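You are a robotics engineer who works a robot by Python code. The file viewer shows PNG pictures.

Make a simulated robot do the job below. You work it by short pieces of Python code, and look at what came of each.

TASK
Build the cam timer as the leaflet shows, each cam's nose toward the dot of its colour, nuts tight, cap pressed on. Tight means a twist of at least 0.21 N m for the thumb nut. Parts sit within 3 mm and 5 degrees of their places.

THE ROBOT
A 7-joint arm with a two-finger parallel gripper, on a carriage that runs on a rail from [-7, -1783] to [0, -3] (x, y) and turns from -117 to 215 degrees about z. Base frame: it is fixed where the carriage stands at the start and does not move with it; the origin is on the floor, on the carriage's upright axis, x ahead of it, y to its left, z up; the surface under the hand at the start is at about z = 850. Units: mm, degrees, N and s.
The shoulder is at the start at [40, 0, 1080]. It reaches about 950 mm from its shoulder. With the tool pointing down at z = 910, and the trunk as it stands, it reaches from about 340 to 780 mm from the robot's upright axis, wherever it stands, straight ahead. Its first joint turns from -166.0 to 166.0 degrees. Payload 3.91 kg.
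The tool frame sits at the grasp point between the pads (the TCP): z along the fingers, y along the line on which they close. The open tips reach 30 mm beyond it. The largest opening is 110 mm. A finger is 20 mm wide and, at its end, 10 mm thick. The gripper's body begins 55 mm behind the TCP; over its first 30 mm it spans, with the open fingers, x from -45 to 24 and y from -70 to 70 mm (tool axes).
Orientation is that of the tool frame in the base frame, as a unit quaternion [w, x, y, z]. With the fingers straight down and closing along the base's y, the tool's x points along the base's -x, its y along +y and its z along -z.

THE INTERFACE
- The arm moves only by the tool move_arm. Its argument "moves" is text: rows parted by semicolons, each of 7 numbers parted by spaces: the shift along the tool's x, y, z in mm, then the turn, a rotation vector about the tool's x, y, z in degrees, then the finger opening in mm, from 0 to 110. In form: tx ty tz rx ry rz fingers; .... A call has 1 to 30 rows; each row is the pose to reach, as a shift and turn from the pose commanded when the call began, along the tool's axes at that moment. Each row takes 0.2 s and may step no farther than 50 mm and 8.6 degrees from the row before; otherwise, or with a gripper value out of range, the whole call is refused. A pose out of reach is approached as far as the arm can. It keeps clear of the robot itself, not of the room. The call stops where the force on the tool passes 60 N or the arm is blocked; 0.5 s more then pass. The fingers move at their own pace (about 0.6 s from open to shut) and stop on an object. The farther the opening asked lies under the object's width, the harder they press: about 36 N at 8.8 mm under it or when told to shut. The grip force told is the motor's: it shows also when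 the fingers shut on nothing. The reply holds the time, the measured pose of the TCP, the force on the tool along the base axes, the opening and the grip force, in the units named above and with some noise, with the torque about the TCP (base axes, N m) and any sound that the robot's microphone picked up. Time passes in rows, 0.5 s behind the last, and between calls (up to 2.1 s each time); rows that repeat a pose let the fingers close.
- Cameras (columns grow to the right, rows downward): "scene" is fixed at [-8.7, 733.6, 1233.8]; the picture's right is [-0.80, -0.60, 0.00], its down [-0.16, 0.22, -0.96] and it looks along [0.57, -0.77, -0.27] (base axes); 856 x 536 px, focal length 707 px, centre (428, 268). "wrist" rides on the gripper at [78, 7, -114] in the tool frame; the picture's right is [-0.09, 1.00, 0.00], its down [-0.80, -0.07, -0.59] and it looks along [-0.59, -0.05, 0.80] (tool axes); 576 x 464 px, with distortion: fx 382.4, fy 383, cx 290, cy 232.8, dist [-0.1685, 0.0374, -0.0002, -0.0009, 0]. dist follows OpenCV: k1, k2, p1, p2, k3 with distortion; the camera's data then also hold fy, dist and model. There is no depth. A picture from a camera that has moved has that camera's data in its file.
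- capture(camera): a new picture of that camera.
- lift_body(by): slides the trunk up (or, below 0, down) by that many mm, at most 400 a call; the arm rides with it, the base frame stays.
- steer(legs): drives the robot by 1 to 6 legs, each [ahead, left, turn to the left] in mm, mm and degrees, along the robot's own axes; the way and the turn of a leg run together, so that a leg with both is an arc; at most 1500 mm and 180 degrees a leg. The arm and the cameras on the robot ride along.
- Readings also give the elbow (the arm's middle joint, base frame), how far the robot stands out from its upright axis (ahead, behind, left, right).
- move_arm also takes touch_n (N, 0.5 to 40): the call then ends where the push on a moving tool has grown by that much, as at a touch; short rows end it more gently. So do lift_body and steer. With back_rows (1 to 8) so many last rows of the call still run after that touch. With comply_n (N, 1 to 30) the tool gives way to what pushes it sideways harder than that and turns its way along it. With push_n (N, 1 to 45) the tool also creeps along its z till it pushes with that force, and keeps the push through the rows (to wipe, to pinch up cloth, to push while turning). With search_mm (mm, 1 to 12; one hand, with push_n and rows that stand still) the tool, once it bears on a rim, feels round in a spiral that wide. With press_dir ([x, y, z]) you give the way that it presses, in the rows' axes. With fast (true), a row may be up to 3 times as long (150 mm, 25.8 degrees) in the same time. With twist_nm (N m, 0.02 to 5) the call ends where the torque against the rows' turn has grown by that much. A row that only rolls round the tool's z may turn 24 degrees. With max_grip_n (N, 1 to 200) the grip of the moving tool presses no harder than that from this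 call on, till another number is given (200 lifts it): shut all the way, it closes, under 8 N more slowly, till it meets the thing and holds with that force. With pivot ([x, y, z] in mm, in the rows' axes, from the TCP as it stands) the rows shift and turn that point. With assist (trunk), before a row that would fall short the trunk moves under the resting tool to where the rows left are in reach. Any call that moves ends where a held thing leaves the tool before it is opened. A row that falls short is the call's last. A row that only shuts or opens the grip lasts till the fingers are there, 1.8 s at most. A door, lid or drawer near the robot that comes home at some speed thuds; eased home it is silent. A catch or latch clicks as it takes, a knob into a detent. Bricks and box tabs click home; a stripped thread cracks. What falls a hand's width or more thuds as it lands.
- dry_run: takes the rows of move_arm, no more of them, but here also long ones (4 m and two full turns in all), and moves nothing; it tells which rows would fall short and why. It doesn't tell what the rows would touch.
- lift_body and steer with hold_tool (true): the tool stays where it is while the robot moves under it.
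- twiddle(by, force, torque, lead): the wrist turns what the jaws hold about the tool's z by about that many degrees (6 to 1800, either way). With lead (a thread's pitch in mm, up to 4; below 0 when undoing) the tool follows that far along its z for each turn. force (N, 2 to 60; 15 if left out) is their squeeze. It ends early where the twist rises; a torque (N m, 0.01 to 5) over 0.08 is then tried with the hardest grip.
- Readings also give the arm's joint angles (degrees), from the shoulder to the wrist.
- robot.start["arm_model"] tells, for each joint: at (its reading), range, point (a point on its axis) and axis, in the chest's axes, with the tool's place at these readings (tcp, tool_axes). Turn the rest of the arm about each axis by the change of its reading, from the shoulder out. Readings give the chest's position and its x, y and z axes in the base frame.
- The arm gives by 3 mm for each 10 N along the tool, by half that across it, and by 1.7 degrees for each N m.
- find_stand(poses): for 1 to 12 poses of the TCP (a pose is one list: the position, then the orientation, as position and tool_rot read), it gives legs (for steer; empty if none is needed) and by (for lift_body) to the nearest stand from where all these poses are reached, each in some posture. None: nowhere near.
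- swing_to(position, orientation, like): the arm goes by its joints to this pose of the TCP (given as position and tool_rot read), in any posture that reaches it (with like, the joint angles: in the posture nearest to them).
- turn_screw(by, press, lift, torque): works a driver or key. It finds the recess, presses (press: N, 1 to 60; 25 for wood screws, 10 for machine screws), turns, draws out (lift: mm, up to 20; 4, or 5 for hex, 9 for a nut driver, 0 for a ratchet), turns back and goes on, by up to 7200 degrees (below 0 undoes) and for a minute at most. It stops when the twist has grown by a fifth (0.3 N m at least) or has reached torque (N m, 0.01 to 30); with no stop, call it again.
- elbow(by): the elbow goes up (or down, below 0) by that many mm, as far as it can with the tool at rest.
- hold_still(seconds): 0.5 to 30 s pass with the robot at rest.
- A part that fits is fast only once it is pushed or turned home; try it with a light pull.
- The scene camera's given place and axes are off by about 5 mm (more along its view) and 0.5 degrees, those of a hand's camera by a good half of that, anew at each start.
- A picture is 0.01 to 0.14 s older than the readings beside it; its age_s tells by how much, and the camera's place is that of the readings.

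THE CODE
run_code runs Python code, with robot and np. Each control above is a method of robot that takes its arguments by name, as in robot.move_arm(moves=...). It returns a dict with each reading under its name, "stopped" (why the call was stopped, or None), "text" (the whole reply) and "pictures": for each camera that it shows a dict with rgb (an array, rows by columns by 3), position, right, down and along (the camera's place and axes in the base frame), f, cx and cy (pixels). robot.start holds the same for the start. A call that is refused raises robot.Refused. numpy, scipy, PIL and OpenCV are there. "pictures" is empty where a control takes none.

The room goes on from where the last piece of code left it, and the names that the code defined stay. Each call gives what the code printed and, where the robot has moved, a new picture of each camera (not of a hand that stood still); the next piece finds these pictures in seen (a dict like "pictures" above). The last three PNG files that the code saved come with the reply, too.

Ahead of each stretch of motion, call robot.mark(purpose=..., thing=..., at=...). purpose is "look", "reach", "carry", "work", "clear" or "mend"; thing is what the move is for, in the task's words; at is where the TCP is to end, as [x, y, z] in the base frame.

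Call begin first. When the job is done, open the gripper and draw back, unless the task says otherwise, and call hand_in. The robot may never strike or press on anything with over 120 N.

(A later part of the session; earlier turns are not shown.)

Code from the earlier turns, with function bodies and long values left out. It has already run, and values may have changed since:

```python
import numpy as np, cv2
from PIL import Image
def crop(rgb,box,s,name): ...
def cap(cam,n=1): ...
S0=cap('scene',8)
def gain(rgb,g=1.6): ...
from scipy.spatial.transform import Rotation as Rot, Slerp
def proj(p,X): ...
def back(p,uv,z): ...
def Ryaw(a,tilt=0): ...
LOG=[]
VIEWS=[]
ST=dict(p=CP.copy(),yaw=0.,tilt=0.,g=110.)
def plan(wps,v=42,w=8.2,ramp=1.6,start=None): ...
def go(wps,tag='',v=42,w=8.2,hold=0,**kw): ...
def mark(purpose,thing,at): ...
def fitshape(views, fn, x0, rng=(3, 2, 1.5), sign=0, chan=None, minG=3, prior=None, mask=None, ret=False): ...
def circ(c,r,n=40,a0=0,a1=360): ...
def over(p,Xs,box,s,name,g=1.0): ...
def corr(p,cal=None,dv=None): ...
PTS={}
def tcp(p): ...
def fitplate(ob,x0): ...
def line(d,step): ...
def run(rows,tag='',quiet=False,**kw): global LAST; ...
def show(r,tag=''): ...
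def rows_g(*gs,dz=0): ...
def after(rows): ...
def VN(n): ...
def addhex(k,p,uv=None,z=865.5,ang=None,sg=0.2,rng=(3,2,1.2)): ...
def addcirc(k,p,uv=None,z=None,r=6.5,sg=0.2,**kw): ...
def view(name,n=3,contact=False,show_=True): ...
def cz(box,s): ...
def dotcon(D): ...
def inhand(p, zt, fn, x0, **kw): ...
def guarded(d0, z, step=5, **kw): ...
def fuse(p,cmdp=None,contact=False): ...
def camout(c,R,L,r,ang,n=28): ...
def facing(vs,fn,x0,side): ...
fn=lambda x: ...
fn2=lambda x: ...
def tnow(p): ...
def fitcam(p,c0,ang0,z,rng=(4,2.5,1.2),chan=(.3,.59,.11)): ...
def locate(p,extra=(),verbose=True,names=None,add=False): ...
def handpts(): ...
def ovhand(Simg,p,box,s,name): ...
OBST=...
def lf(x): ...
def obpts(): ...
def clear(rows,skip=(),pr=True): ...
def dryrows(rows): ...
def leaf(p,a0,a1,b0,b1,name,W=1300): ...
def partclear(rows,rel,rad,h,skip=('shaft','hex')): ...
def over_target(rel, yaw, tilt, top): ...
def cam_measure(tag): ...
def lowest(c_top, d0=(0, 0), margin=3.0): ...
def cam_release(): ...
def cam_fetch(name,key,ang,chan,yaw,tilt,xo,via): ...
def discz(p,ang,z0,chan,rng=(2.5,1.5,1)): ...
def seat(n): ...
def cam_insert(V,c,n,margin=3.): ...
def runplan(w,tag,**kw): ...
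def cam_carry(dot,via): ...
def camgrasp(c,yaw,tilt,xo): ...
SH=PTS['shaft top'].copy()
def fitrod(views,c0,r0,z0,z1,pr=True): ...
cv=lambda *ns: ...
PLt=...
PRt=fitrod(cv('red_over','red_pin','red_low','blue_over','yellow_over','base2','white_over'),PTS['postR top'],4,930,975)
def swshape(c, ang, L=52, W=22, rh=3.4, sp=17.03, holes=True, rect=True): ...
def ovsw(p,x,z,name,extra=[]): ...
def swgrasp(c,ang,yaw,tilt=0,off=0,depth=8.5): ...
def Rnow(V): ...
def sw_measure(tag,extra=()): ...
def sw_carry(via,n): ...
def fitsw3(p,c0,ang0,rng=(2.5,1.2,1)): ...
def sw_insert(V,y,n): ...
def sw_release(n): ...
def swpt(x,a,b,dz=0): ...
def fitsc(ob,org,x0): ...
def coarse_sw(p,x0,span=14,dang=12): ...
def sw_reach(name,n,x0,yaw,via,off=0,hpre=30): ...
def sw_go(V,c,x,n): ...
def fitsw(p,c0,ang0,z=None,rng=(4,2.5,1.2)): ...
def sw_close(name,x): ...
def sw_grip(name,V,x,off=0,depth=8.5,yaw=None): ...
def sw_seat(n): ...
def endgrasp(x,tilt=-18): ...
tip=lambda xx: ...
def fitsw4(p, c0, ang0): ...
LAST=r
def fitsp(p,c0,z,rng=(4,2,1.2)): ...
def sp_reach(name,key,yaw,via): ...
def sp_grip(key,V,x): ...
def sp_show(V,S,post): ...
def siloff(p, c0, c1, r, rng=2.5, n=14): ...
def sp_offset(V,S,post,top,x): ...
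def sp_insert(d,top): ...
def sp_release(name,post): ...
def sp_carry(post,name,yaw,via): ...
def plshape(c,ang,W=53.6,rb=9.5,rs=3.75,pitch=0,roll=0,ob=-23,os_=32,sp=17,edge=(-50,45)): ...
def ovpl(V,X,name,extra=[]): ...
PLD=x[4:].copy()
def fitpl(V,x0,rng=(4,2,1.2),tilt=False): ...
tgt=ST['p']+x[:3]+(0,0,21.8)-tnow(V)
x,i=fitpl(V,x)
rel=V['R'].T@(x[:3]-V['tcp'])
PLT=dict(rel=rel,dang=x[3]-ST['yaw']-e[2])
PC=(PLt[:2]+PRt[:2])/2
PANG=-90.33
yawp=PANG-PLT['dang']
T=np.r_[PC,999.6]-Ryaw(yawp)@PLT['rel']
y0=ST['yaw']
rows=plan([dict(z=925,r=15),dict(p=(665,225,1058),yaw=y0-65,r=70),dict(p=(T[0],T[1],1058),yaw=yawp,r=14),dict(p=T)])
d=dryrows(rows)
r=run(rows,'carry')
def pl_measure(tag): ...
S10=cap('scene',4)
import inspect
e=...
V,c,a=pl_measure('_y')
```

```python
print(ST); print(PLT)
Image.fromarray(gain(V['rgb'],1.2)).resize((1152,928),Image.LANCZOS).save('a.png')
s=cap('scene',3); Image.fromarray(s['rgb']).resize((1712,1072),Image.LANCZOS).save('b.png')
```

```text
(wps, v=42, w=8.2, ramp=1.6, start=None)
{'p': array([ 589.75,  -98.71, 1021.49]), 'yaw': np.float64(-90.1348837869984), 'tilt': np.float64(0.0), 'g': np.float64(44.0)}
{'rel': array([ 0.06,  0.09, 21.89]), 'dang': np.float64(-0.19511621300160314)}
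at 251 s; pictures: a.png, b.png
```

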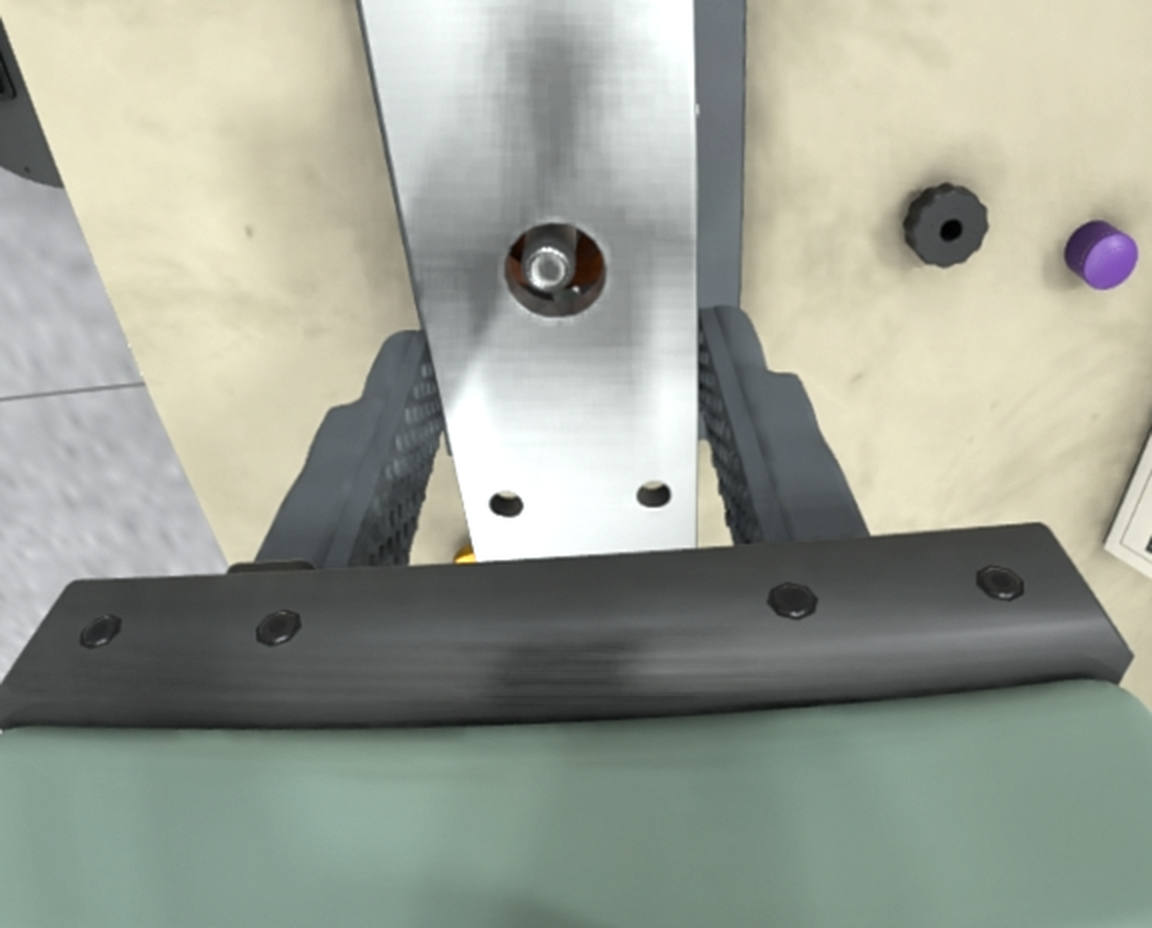

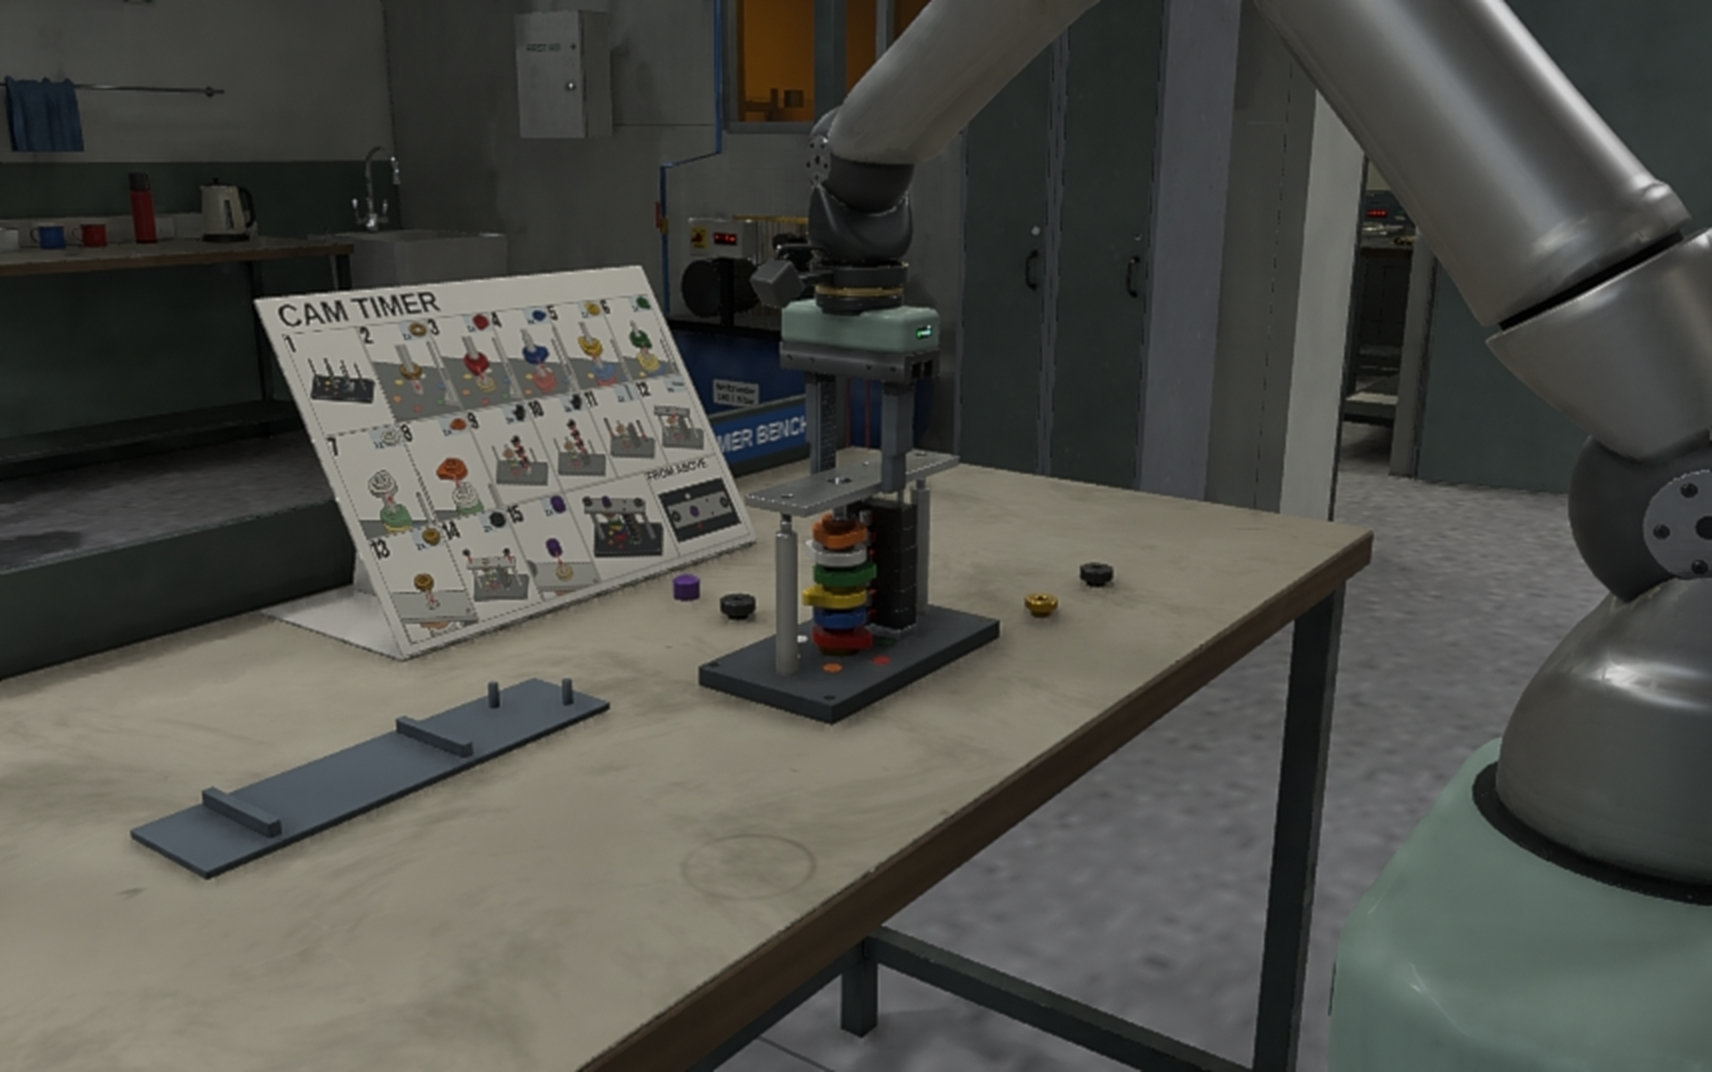

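```python
mark('carry','top plate',(589.8,-98.7,999))
s=np.r_[ST['p'],ST['yaw'],ST['tilt'],ST['g']]; d=np.array([-0.75,1.45,0,-0.22,0,0])
zs=[1020.7,1019.7,1018.3,1016.8,1015,1012.5,1010,1007.5,1005,1003,1001,999.5,998]
rows=[]
for z in zs:
    x=s+d; x[2]=z; rows.append(x)
r=run(np.array(rows),'plate down',touch_n=6)
print(ST)
V=view('top_d',contact=True); locate(V); print(tnow(V)+Rnow(V)@PLT['rel'])
```

```text
plate down t 254.0 pos [590.3, -98.3, 1004.8] cmd [ 589.    -97.26 1004.25] F [-0.9, -0.1, -3.1] M [0.04, 0.02, -0.04] gap 53.4 31.5 q [-5.0, 34.3, -20.9, 91.1, 13.7, 56.9, 70.2]
   | stopped in row 11: the force on the tool changed by as much as was asked; the commanded pose now lies on the row's line, as far along as the tool got
{'p': array([ 589.  ,  -97.26, 1004.25]), 'yaw': np.float64(-90.3548837869984), 'tilt': np.float64(0.0), 'g': np.float64(44.0)}
  view top_d tcp [ 590.16  -98.79 1004.51] cam-cmd [ 1.03 -2.02 -0.02] read-cmd [ 1.3  -1.04  0.55] rot [-0.26 -0.2   0.08]
  located top_d ['nut2'] dv [-0.   -0.09  0.03 -0.01 -0.   -0.  ] rms 0.04 tcp [ 590.16  -98.88 1004.55] err [ 1.16 -1.62  0.3 ]
[590.33 -98.92 982.65]
at 254 s; pictures: scene, wrist
```

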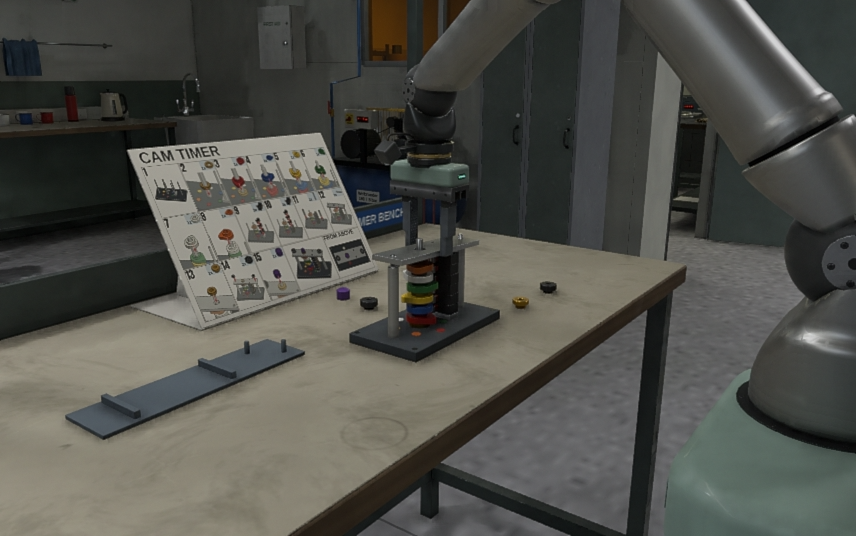

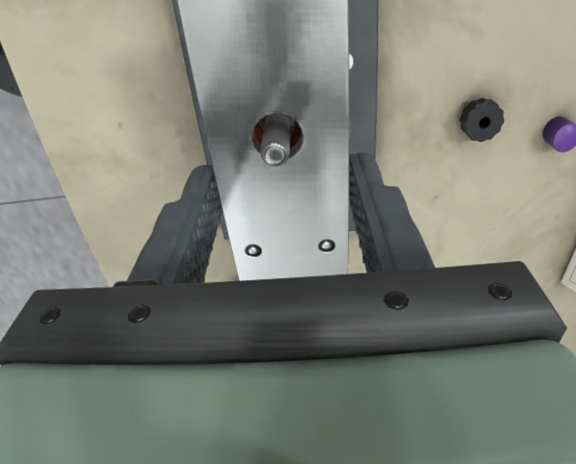

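```python
s=cap('scene',6); 
sc=corr(S0); sc=dict(sc); sc['rgb']=s['rgb']
pts=[(circ((590.37,-13.54,z),7)[0],c) for z,c in ((970.6,(255,0,0)),(976,(0,255,0)))]
crop(gain(s['rgb'],1.6),(365,225,490,310),12,'a.png')
over(sc,pts+[(circ((589.3,-183.7,z),7)[0],c) for z,c in ((970.6,(255,0,0)),(976,(0,255,0)))],(365,225,490,310),12,'b.png',1.6)
crop(gain(V['rgb'],1.0),(220,90,360,280),6,'c.png')
for t,st,r in LOG[-4:]: print(t,st['p'],r['force'] if 'force' in r else r.keys())
```

```text
down [709.92 270.42 897.45] [0.0, 0.2, 0.3]
grip [709.92 270.42 897.45] [0.6, -0.1, 0.2]
carry [ 589.75  -98.71 1021.49] [-0.4, -0.7, -1.8]
plate down [ 589.    -97.26 1004.25] [-0.9, -0.1, -3.1]
at 254 s; pictures: a.png, b.png, c.png
```

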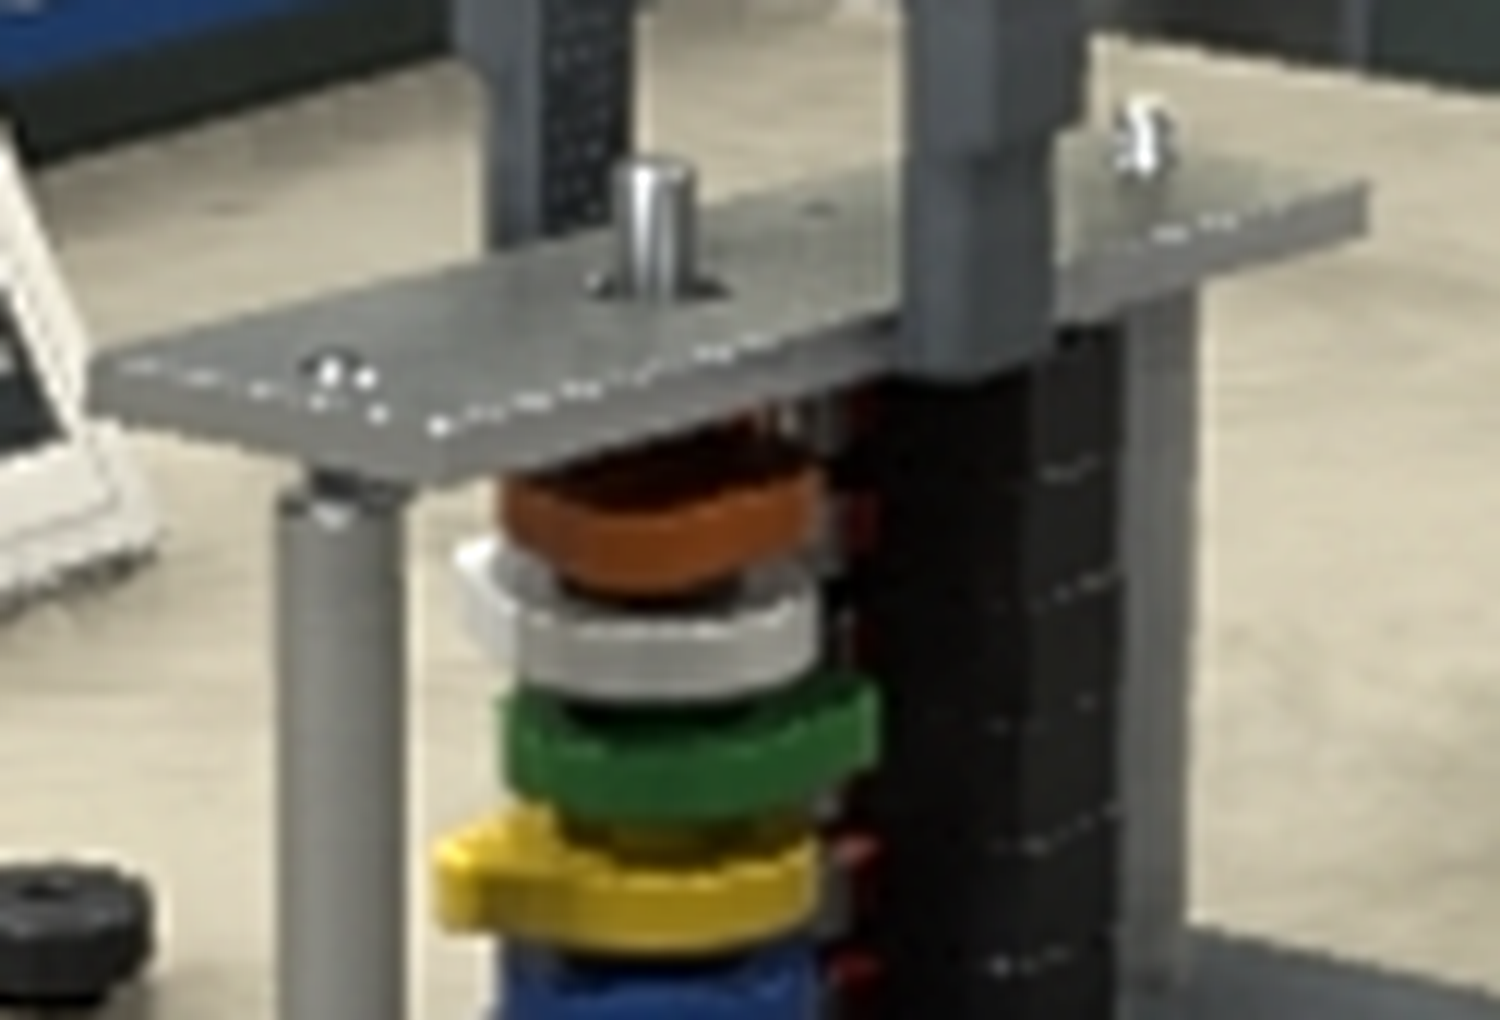

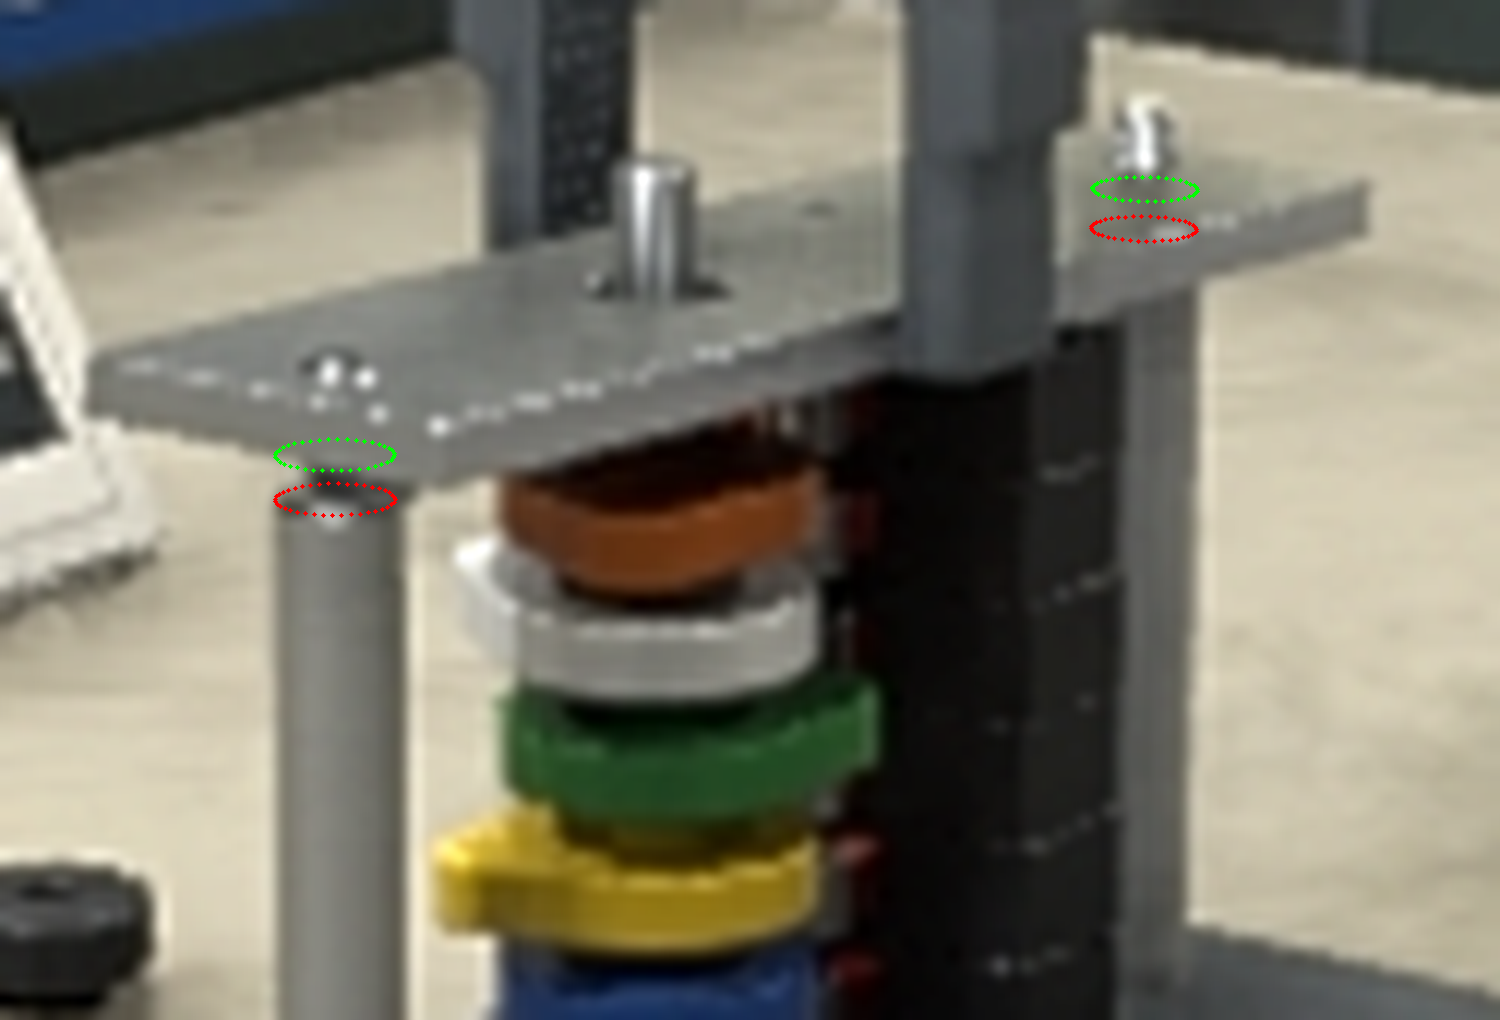

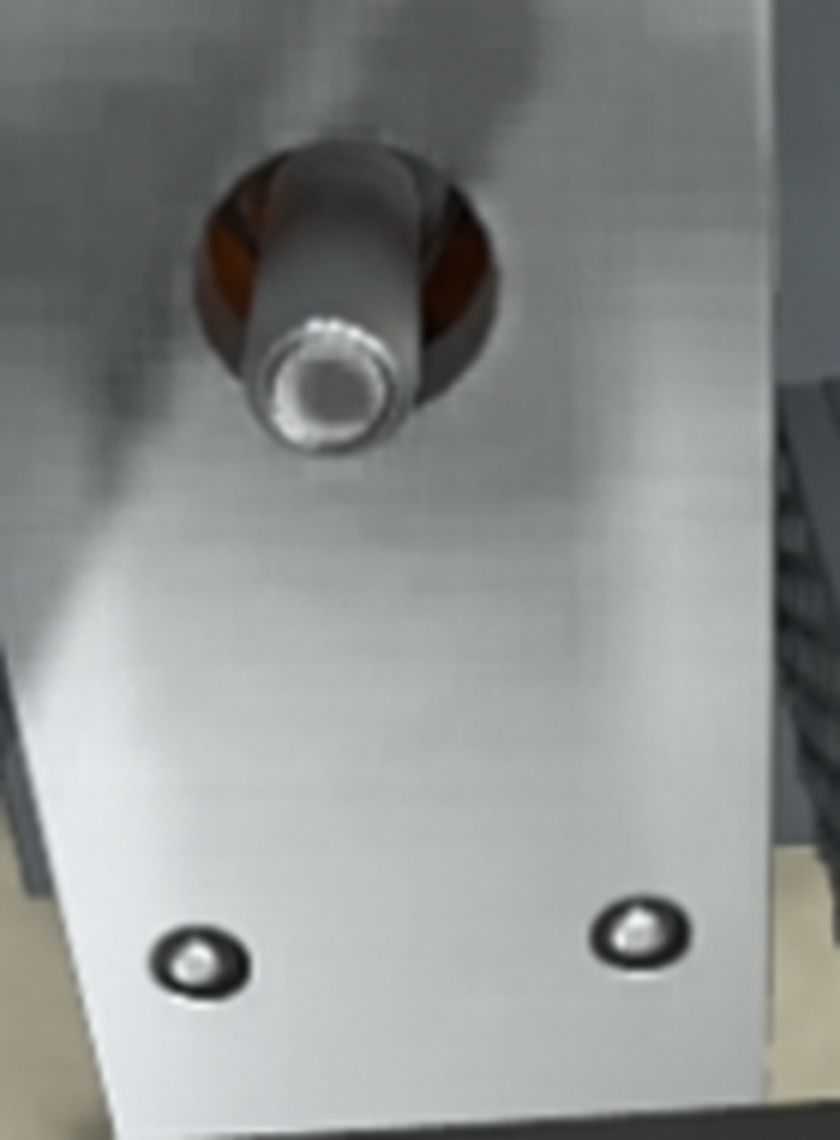

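```python
print(PLD)
t=tnow(V); c=t+Rnow(V)@PLT['rel']
x,i=fitpl(V,np.r_[c,-90.4],rng=(5,3,2,1.2),tilt=True); print(x,i)
print(LAST['text'])
```

```text
[53.54  9.46  3.82]
[590.3  -99.29 982.32 -90.44  53.48   9.59   3.85   2.23  -0.04] (0.1, [131])
time: 254.0
position: [590.3, -98.3, 1004.8]
tool_rot: [0.002, 0.709, 0.705, 0.0]
force: [-0.9, -0.1, -3.1]
wrist_torque: [0.04, 0.02, -0.04]
finger_gap: 53.4
gripper_force: 31.5
joint angles: [-5.0, 34.3, -20.9, 91.1, 13.7, 56.9, 70.2]
elbow: [283.9, 5.3, 1376.0]
joints allow a turn about the tool's z of: [130.0, -290.0]
trunk travel left (down, up): [-525.0, 65.0]
robot x, y, heading: [1.5, -3.2, -0.2]
stands out: [646.0, 209.0, 243.0, 1992.0]
chest position: [0.3, -2.1, 1079.8]
chest axes: [[1.0, -0.0031, -0.0001], [0.0031, 1.0, 0.0], [0.0001, 0.0, 1.0]]
stopped in row 11: the force on the tool changed by as much as was asked; the commanded pose now lies on the row's line, as far along as the tool got
at 254 s; pictures: none, as the robot has not moved
```

```python
mark('carry','top plate',(589.8,-98.7,999))
r=run(guarded((-0.2,0.2),997.5,step=1.5),'plate seat',touch_n=13)
print(ST)
V=view('top_e',contact=True); locate(V); c=tnow(V)+Rnow(V)@PLT['rel']; print(c)
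x,i=fitpl(V,np.r_[c,-90.4],rng=(5,3,2,1.2),tilt=True); print(x,i)
s=cap('scene',6); crop(gain(s['rgb'],1.6),(365,225,490,310),12,'a.png')
```

```text
plate seat t 255.3 pos [590.1, -98.6, 1001.7] cmd [588.8  -97.06 997.5 ] F [0.7, 1.3, 3.7] M [-0.25, 0.04, -0.01] gap 53.4 32.6 q [-5.2, 34.6, -21.0, 91.4, 13.5, 56.2, 70.4]
{'p': array([588.8 , -97.06, 997.5 ]), 'yaw': np.float64(-90.3548837869984), 'tilt': np.float64(0.0), 'g': np.float64(44.0)}
  view top_e tcp [ 589.68  -98.9  1001.72] cam-cmd [ 0.46 -2.13  4.25] read-cmd [ 1.3  -1.54  4.2 ] rot [-0.57 -0.3   0.04]
  located top_e ['nut2'] dv [-0.21  0.21 -0.2   0.02  0.03  0.  ] rms 0.15 tcp [ 589.47  -98.68 1001.53] err [ 0.68 -1.63  4.03]
[589.66 -98.83 979.64]
[589.62 -98.83 979.79 -90.5   53.29   9.56   3.94   0.18   0.26] (0.09, [126])
at 255 s; pictures: scene, wrist, a.png
```

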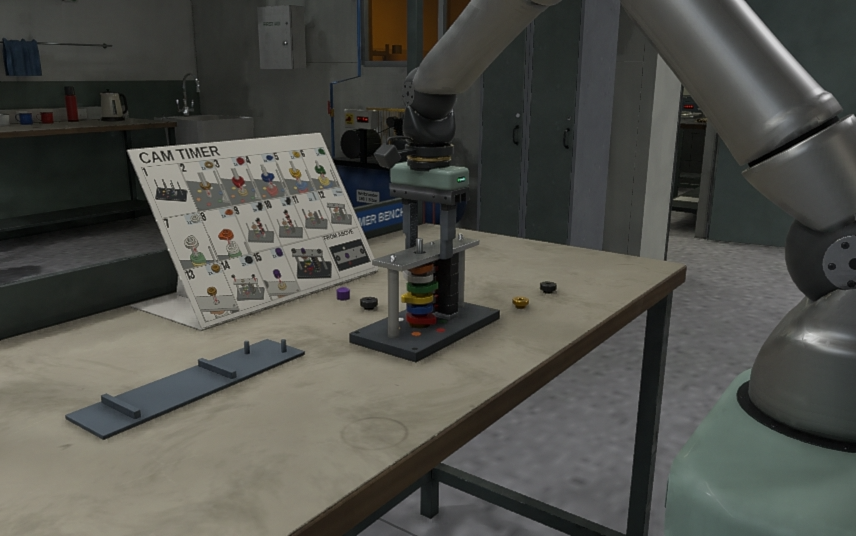

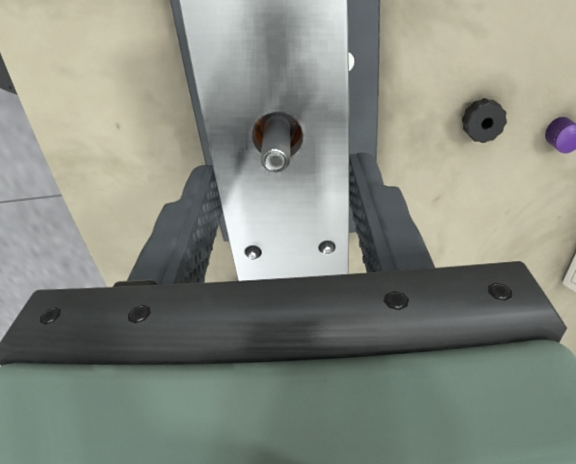

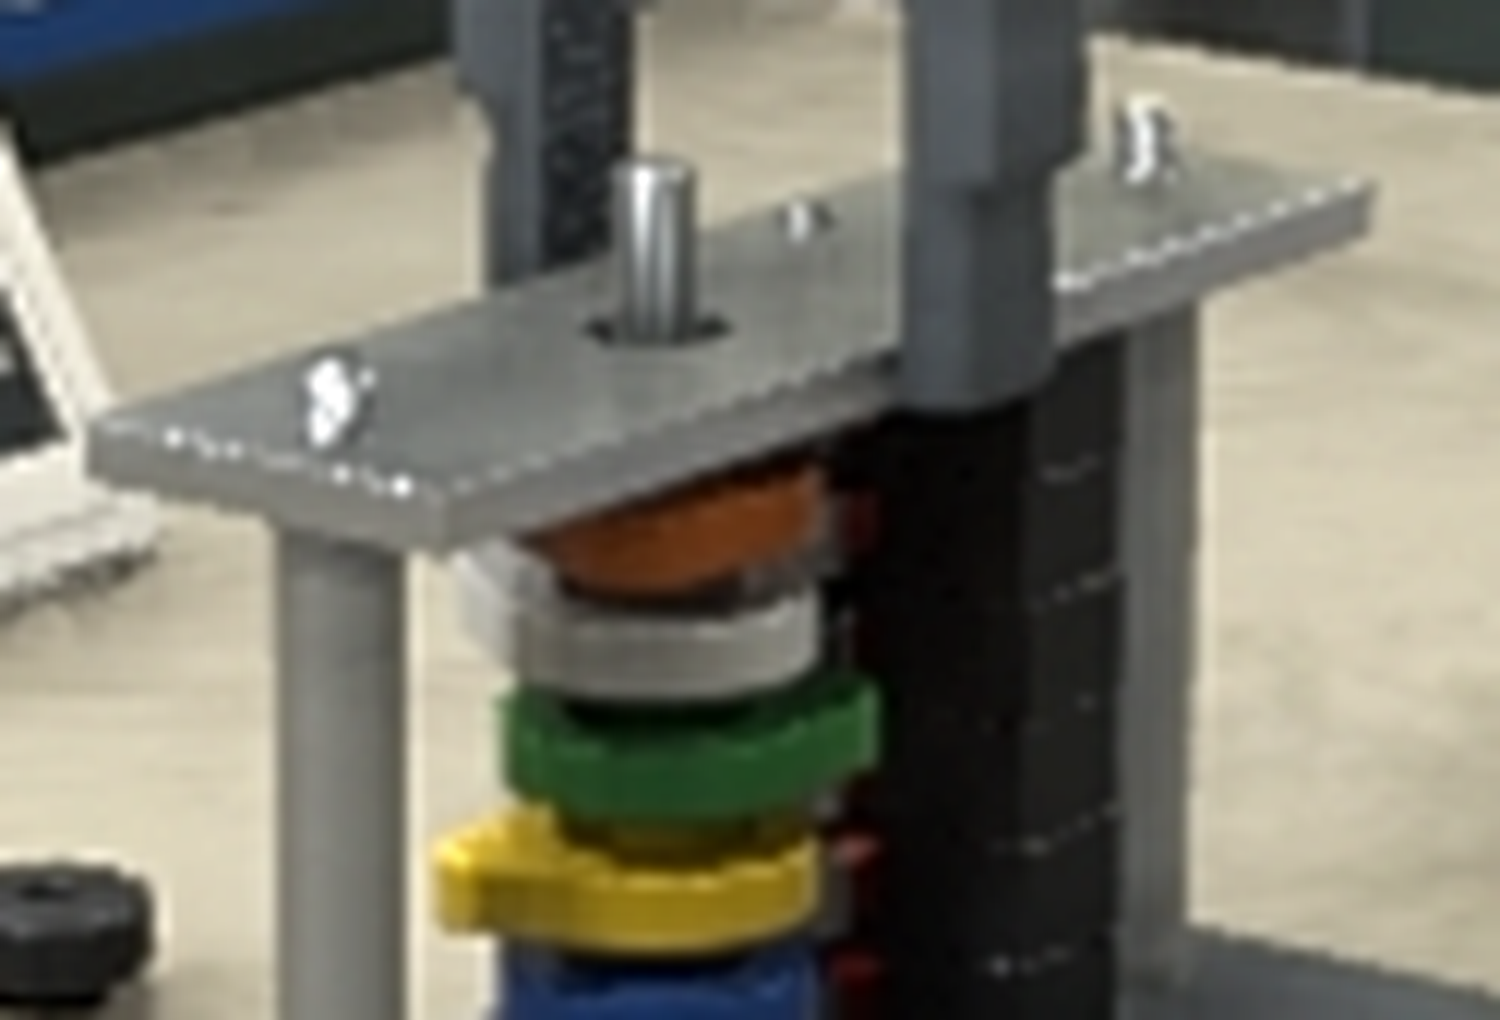

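```python
sc=dict(corr(S0)); sc['rgb']=s['rgb']
def plbox(c,ang,L=101,W=53.5,th=6.5):
    e=[]
    for z in(0,-th):
        for sg in(1,-1):
            e.append(np.c_[np.linspace(-L,L,30),np.full(30,sg*W/2),np.full(30,z)]); e.append(np.c_[np.full(10,sg*L),np.linspace(-W/2,W/2,10),np.full(10,z)])
    return Rot.from_euler('z',ang,degrees=True).apply(np.vstack(e))+c
over(sc,[(plbox((589.7,-98.7,979.7),-90.4),(255,0,0)),(circ((590.37,-13.54,988),4)[0],(0,255,0)),(circ((589.3,-183.7,988),4)[0],(0,255,0)),(circ(SH,4.9)[0],(0,255,0)),(circ((SH[0],SH[1],979.7),9.5)[0],(0,0,255))],(365,225,490,310),12,'b.png',1.6)
for nm,uv,xy in (('near corner top',(365+440/12-.5,225+497/12-.5),None),('near corner bot',(365+440/12-.5,225+553/12-.5),None),('far corner top',(365+1375/12-.5,225+182/12-.5),None),('far corner bot',(365+1375/12-.5,225+232/12-.5),None)):
    a=back(sc,uv,970); b=back(sc,uv,990); a=np.ravel(a); b=np.ravel(b); t=((563.6 if 'near' in nm else 562.3)-a[0])/(b[0]-a[0]); print(nm,a+t*(b-a))
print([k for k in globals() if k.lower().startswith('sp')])
```

```text
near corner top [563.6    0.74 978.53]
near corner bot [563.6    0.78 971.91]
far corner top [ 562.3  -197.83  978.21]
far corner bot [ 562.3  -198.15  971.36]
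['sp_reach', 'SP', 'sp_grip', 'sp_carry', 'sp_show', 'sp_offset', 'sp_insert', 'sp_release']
at 255 s; pictures: b.png
```

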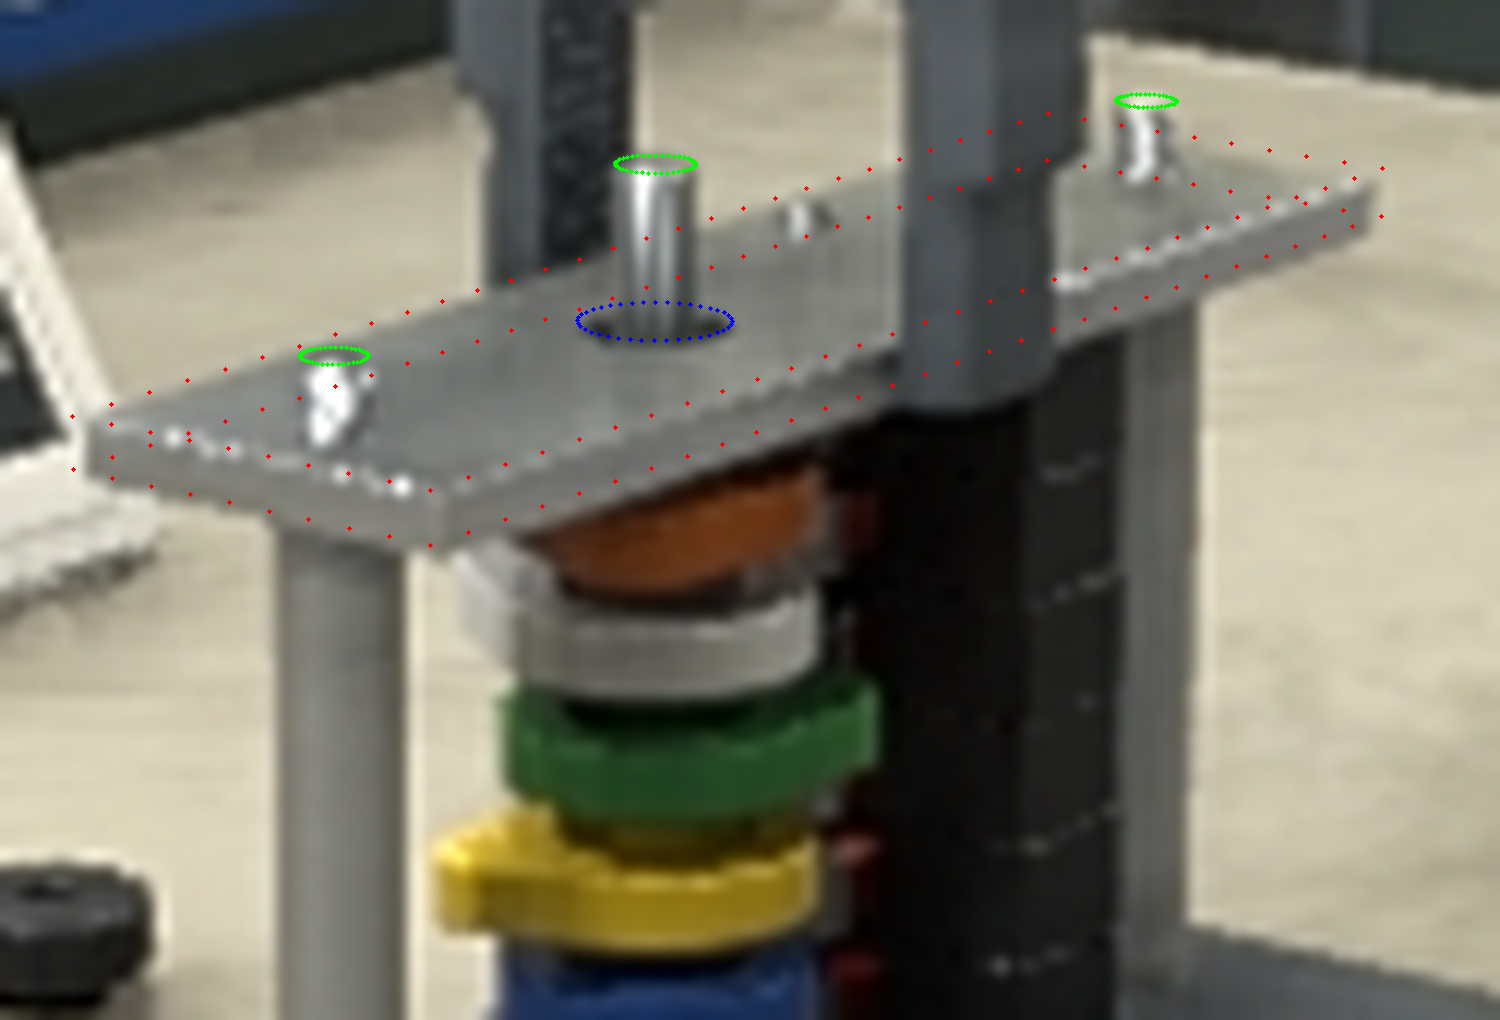

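```python
s=cap('scene',10); sc=dict(corr(S0)); sc['rgb']=s['rgb']
P={'bush':(529.5,-281,858),'nut1':(532.3,-387.3,858),'nut2':(730.1,-122.2,858),'cap':(801,-136,858)}
tiles=[]
for k,X in P.items():
    u,v=proj(sc,X)[0]; box=(int(u)-15,int(v)-15,int(u)+15,int(v)+15)
    tiles.append(np.array(crop(gain(s['rgb'],1.7),box,14,'t.png')))
Image.fromarray(np.hstack(tiles)).save('a.png')
out=[]
for k,X in P.items():
    L=[]
    for j,Vv in enumerate(VIEWS):
        try: pc=corr(Vv)
        except Exception: continue
        d=np.array(X)-pc['position']
        if d@pc['along']<40: continue
        u,v=proj(pc,X)[0]
        if 15<u<560 and 15<v<255 and d@pc['along']/np.linalg.norm(d)>0.7: L.append((round(np.linalg.norm(d)),j,Vv['name'],round(float(np.degrees(np.arccos(-d[2]/np.linalg.norm(d))))),int(u),int(v)))
    L.sort(); print(k,L[:14]); out.append(L)
CAND=dict(zip(P,out))
```

```text
bush [(279, 93, 's6_low', 40, 23, 31), (349, 41, 'green_low', 59, 60, 194), (349, 42, 'green_rel', 59, 60, 194), (372, 18, 'red_over', 36, 22, 54), (378, 40, 'green_pin', 52, 76, 148), (387, 81, 'pre_steer', 39, 241, 244), (398, 39, 'green_over', 48, 84, 122)]
nut1 [(443, 41, 'green_low', 66, 38, 244), (443, 42, 'green_rel', 66, 38, 244), (467, 40, 'green_pin', 60, 52, 203), (482, 39, 'green_over', 57, 58, 180)]
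nut2 [(191, 58, 's1_at', 42, 545, 155), (191, 59, 's1_grip', 41, 545, 154), (215, 57, 's1_pre', 36, 515, 126), (239, 61, 's1_low', 39, 544, 118), (239, 62, 's1_rel', 39, 544, 120), (239, 67, 's2_low', 39, 544, 117), (239, 68, 's2_rel', 39, 548, 115), (248, 73, 's3_low', 36, 532, 101), (248, 74, 's3_rel', 36, 529, 103), (254, 34, 'yellow_low', 36, 28, 62), (254, 35, 'yellow_rel', 36, 28, 67), (264, 79, 's4_low', 34, 517, 98), (264, 80, 's4_rel', 35, 517, 99), (273, 13, 'base3', 42, 509, 187)]
cap [(341, 100, 'sp1_low', 48, 18, 207), (342, 101, 'sp1_rel', 48, 19, 207), (349, 115, 'top_d', 42, 559, 131), (353, 78, 's4_over', 38, 558, 87), (354, 66, 's2_over', 38, 556, 90), (355, 60, 's1_over', 38, 557, 90), (360, 113, 'top_over', 40, 548, 124), (360, 114, 'top_y', 40, 548, 124), (364, 86, 's5_over', 40, 25, 119), (365, 47, 'white_pin', 42, 543, 163), (373, 81, 'pre_steer', 36, 541, 81), (377, 41, 'green_low', 61, 406, 232), (377, 42, 'green_rel', 61, 406, 232), (380, 12, 'base2', 40, 533, 143)]
at 255 s; pictures: t.png, a.png
```

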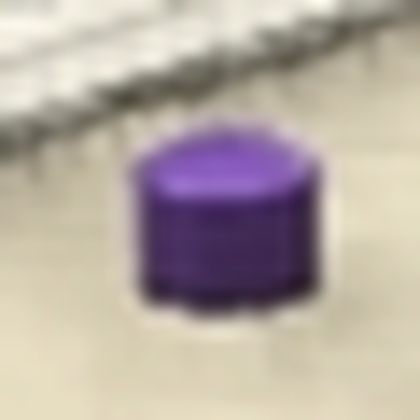

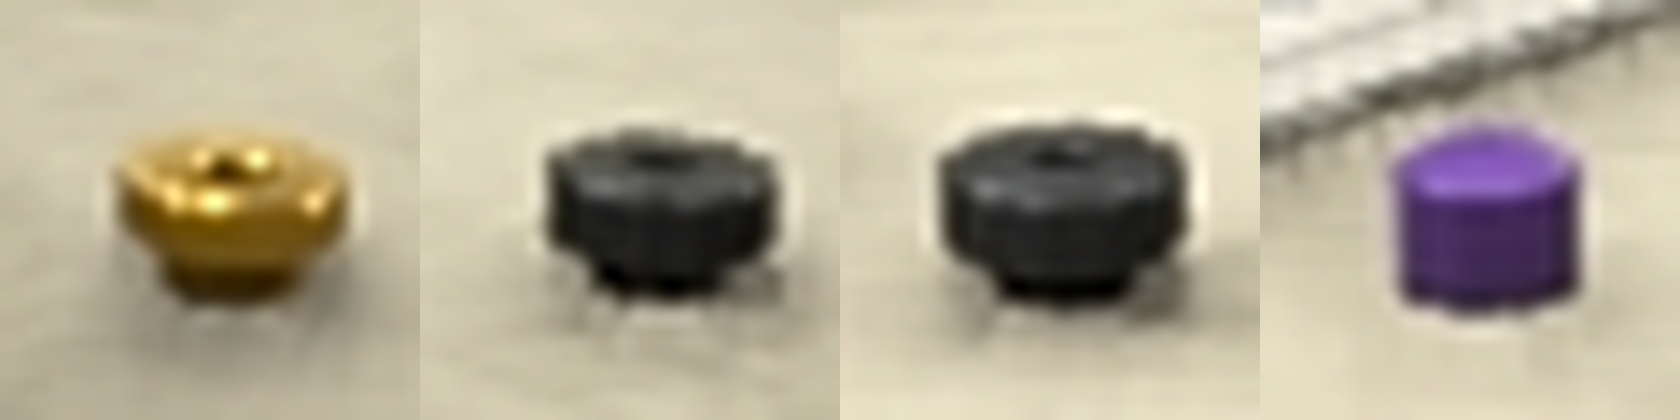

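```python
def tile(j,X,h=22,s=10,g=1.0):
    pc=corr(VIEWS[j]); u,v=proj(pc,X)[0]; box=(int(u)-h,int(v)-h,int(u)+h,int(v)+h)
    im=cv2.copyMakeBorder(gain(pc['rgb'],g),60,60,60,60,cv2.BORDER_CONSTANT)
    return cv2.resize(im[box[1]+60:box[3]+60,box[0]+60:box[2]+60],(440,440),interpolation=cv2.INTER_CUBIC)
r1=np.hstack([tile(93,P['bush'],28),tile(41,P['bush']),tile(40,P['bush']),tile(81,P['bush'])])
r2=np.hstack([tile(58,P['nut2'],38,g=1.6),tile(13,P['nut2'],30,g=1.6),tile(41,P['nut1'],g=1.6),tile(41,P['cap'])])
Image.fromarray(np.vstack([r1,r2])).save('a.png')
print({k:np.round(v,2) for k,v in PTS.items()}); print(OBST.keys())
```

```text
{'red': array([550.84, -75.45, 865.99]), 'orange': array([570.52, -41.74, 865.99]), 'green': array([ 570.23, -109.31,  866.01]), 'white': array([628.92, -75.78, 865.99]), 'postL top': array([590.25, -13.66, 987.93]), 'shaft top': array([589.89, -75.63, 999.45]), 'rodfar top': array([ 606.38, -130.65,  981.58]), 'rodnear top': array([ 572.66, -130.7 ,  981.58]), 'postR top': array([ 589.22, -182.23,  987.93]), 'c1': array([528.9 ,  13.73, 863.55]), 'c2': array([ 528.5 , -209.98,  863.9 ]), 'c3': array([651.56,  13.49, 864.72]), 'bush': array([ 529.28, -281.24,  865.36]), 'nut1': array([ 530.74, -386.98,  867.36]), 'nut2': array([ 730.55, -122.71,  866.43]), 'cap': array([ 800.33, -136.75,  866.66]), 'ycam': array([488.63,  51.72, 866.13]), 'ocam': array([501.92, 259.99, 866.2 ]), 'bcam': array([816.65, 147.03, 866.21]), 'pl h1': array([607.98, 160.21, 869.64]), 'pl big': array([603.72, 221.96, 865.93]), 'pl h2': array([596.33, 329.68, 859.15]), 'pl s1': array([616.98, 277.87, 862.22]), 'pl s2': array([582.99, 275.53, 862.82]), 'sp1': array([692.74, 104.04, 960.67]), 'sp2': array([728.83, 138.67, 960.49]), 'sw h': array([482.08, -82.97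, 865.47]), 'sw h2': array([ 502.33, -110.31,  865.51]), 'rack c1': array([670.27,  84.91, 854.35]), 'rack c2': array([748.73,  84.21, 854.52]), 'rack c3': array([672.21, 383.67, 854.49]), 'rack c4': array([750.23, 384.14, 854.87]), 'pl cA': array([582.3 , 144.52, 870.51]), 'pl cB': array([635.56, 148.24, 869.76]), 'wcam': array([449.96, 168.16, 866.24]), 'gcam': array([808.79, 280.91, 866.23]), 'washer': array([606.78, 206.73, 857.62]), 'yellow': array([609.55, -41.91, 865.98]), 'scrA': array([537.14,   5.64, 865.88]), 'scrB': array([643.32,   5.19, 865.86]), 'scrC': array([ 536.28, -201.32,  866.  ]), 'swE1': array([671.21,  -3.09, 865.41]), 'swE2': array([684.08, -34.61, 865.36]), 'blue': array([ 609.28, -109.46,  866.  ]), 'rcam': array([631.79, 401.39, 866.25]), 'scrD': array([ 642.37, -202.04,  865.76])}
dict_keys(['shaft', 'hex', 'postL', 'postR', 'rodn', 'rodf', 'stack', 'spL', 'spR'])
at 255 s; pictures: a.png
```

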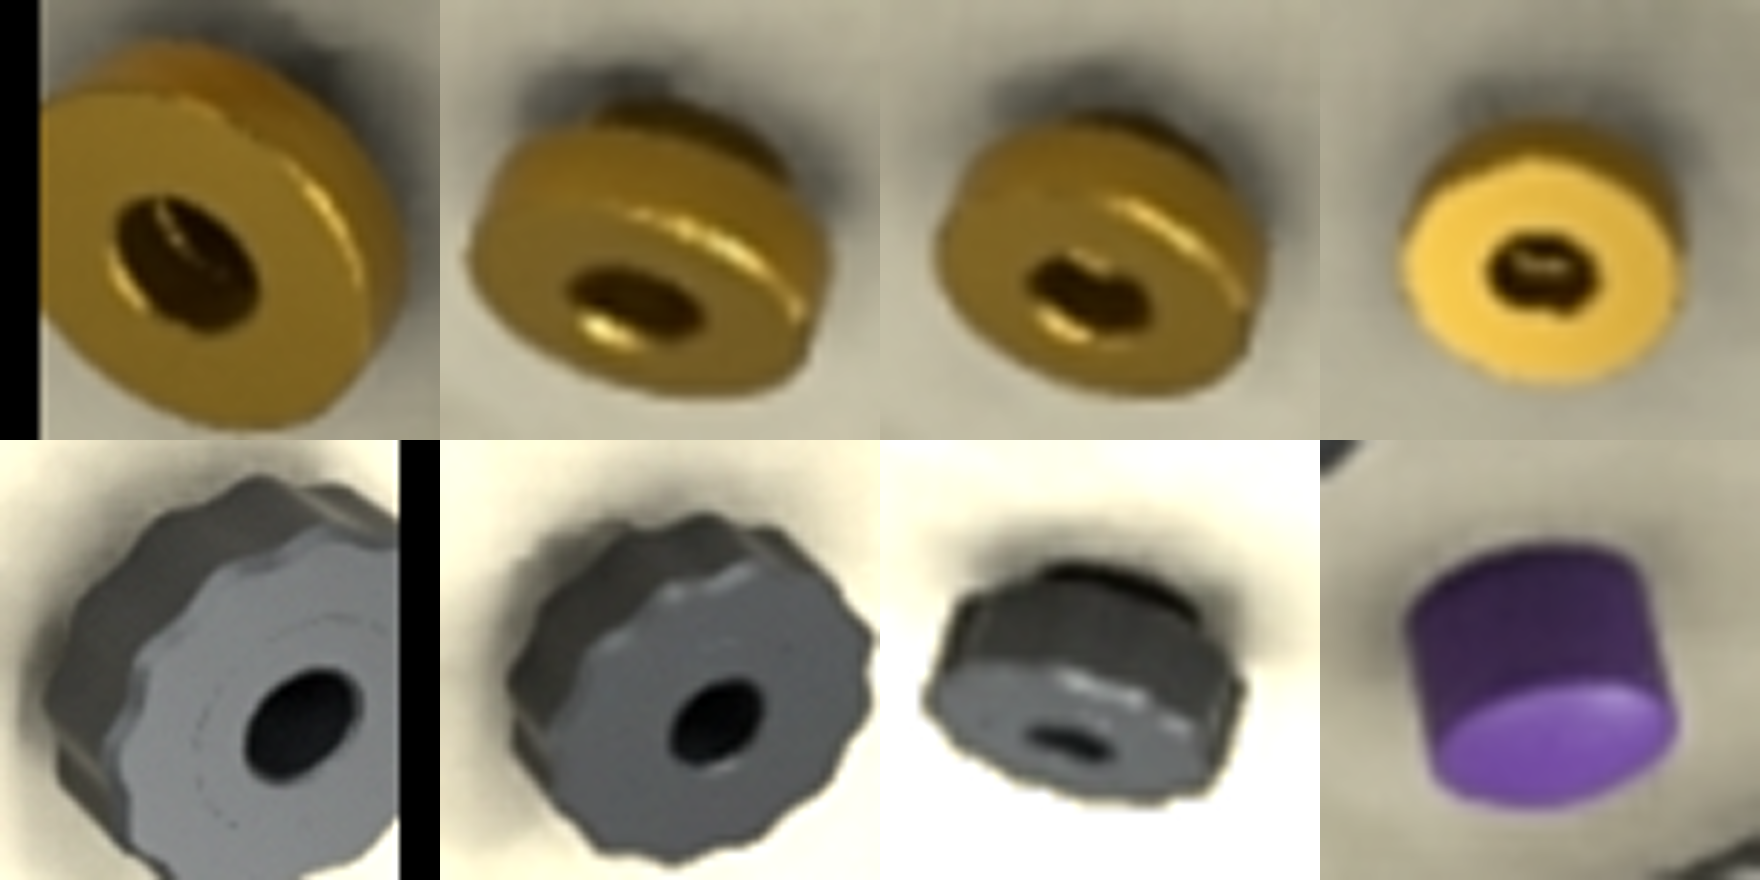

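```python
PT=978.5
for i,y in enumerate(np.linspace(-25,-172,8)): OBST['pl%d'%i]=(np.array([589.8+(y+98.7)*0.006,y,PT]),27)
for i,(x,y) in enumerate(((566,-2),(614,-2),(565,-195),(613,-195))): OBST['plc%d'%i]=(np.array([x,y,PT]),4)
B=PTS['bush'].copy()
mark('clear','top plate',(589,-98,1040))
rel_rows=rows_g(60,70)
st2=dict(ST); st2['g']=70
wps=[dict(z=1052,r=25),dict(p=(B[0]+8,B[1]+20,1045),yaw=-64,g=50,r=50),dict(p=(B[0],B[1],935),yaw=-58,g=46)]
rows=plan(wps,start=st2); print(len(rows)); clear(rows[3:]); print(np.round(rows,1))
```

```text
10
  clearance {'postR': (28.3, 'f1', 1), 'pl6': (39.3, 'f1', 0), 'pl7': (35.8, 'f1', 1), 'plc2': (34.7, 'body', 5)}
[[ 588.8  -97.1 1009.2  -90.4    0.    70. ]
 [ 587.8 -100.3 1041.9  -89.8    0.    69.6]
 [ 577.5 -133.1 1050.5  -84.6    0.    65.6]
 [ 566.3 -168.9 1048.9  -78.8    0.    61.3]
 [ 555.  -204.6 1047.4  -73.1    0.    56.9]
 [ 544.  -239.6 1041.2  -67.4    0.    52.6]
 [ 535.8 -264.3 1015.3  -62.7    0.    49.2]
 [ 532.5 -273.2  979.2  -60.4    0.    47.6]
 [ 530.1 -279.2  946.5  -58.6    0.    46.4]
 [ 529.3 -281.2  935.   -58.     0.    46. ]]
at 255 s; pictures: none, as the robot has not moved
```

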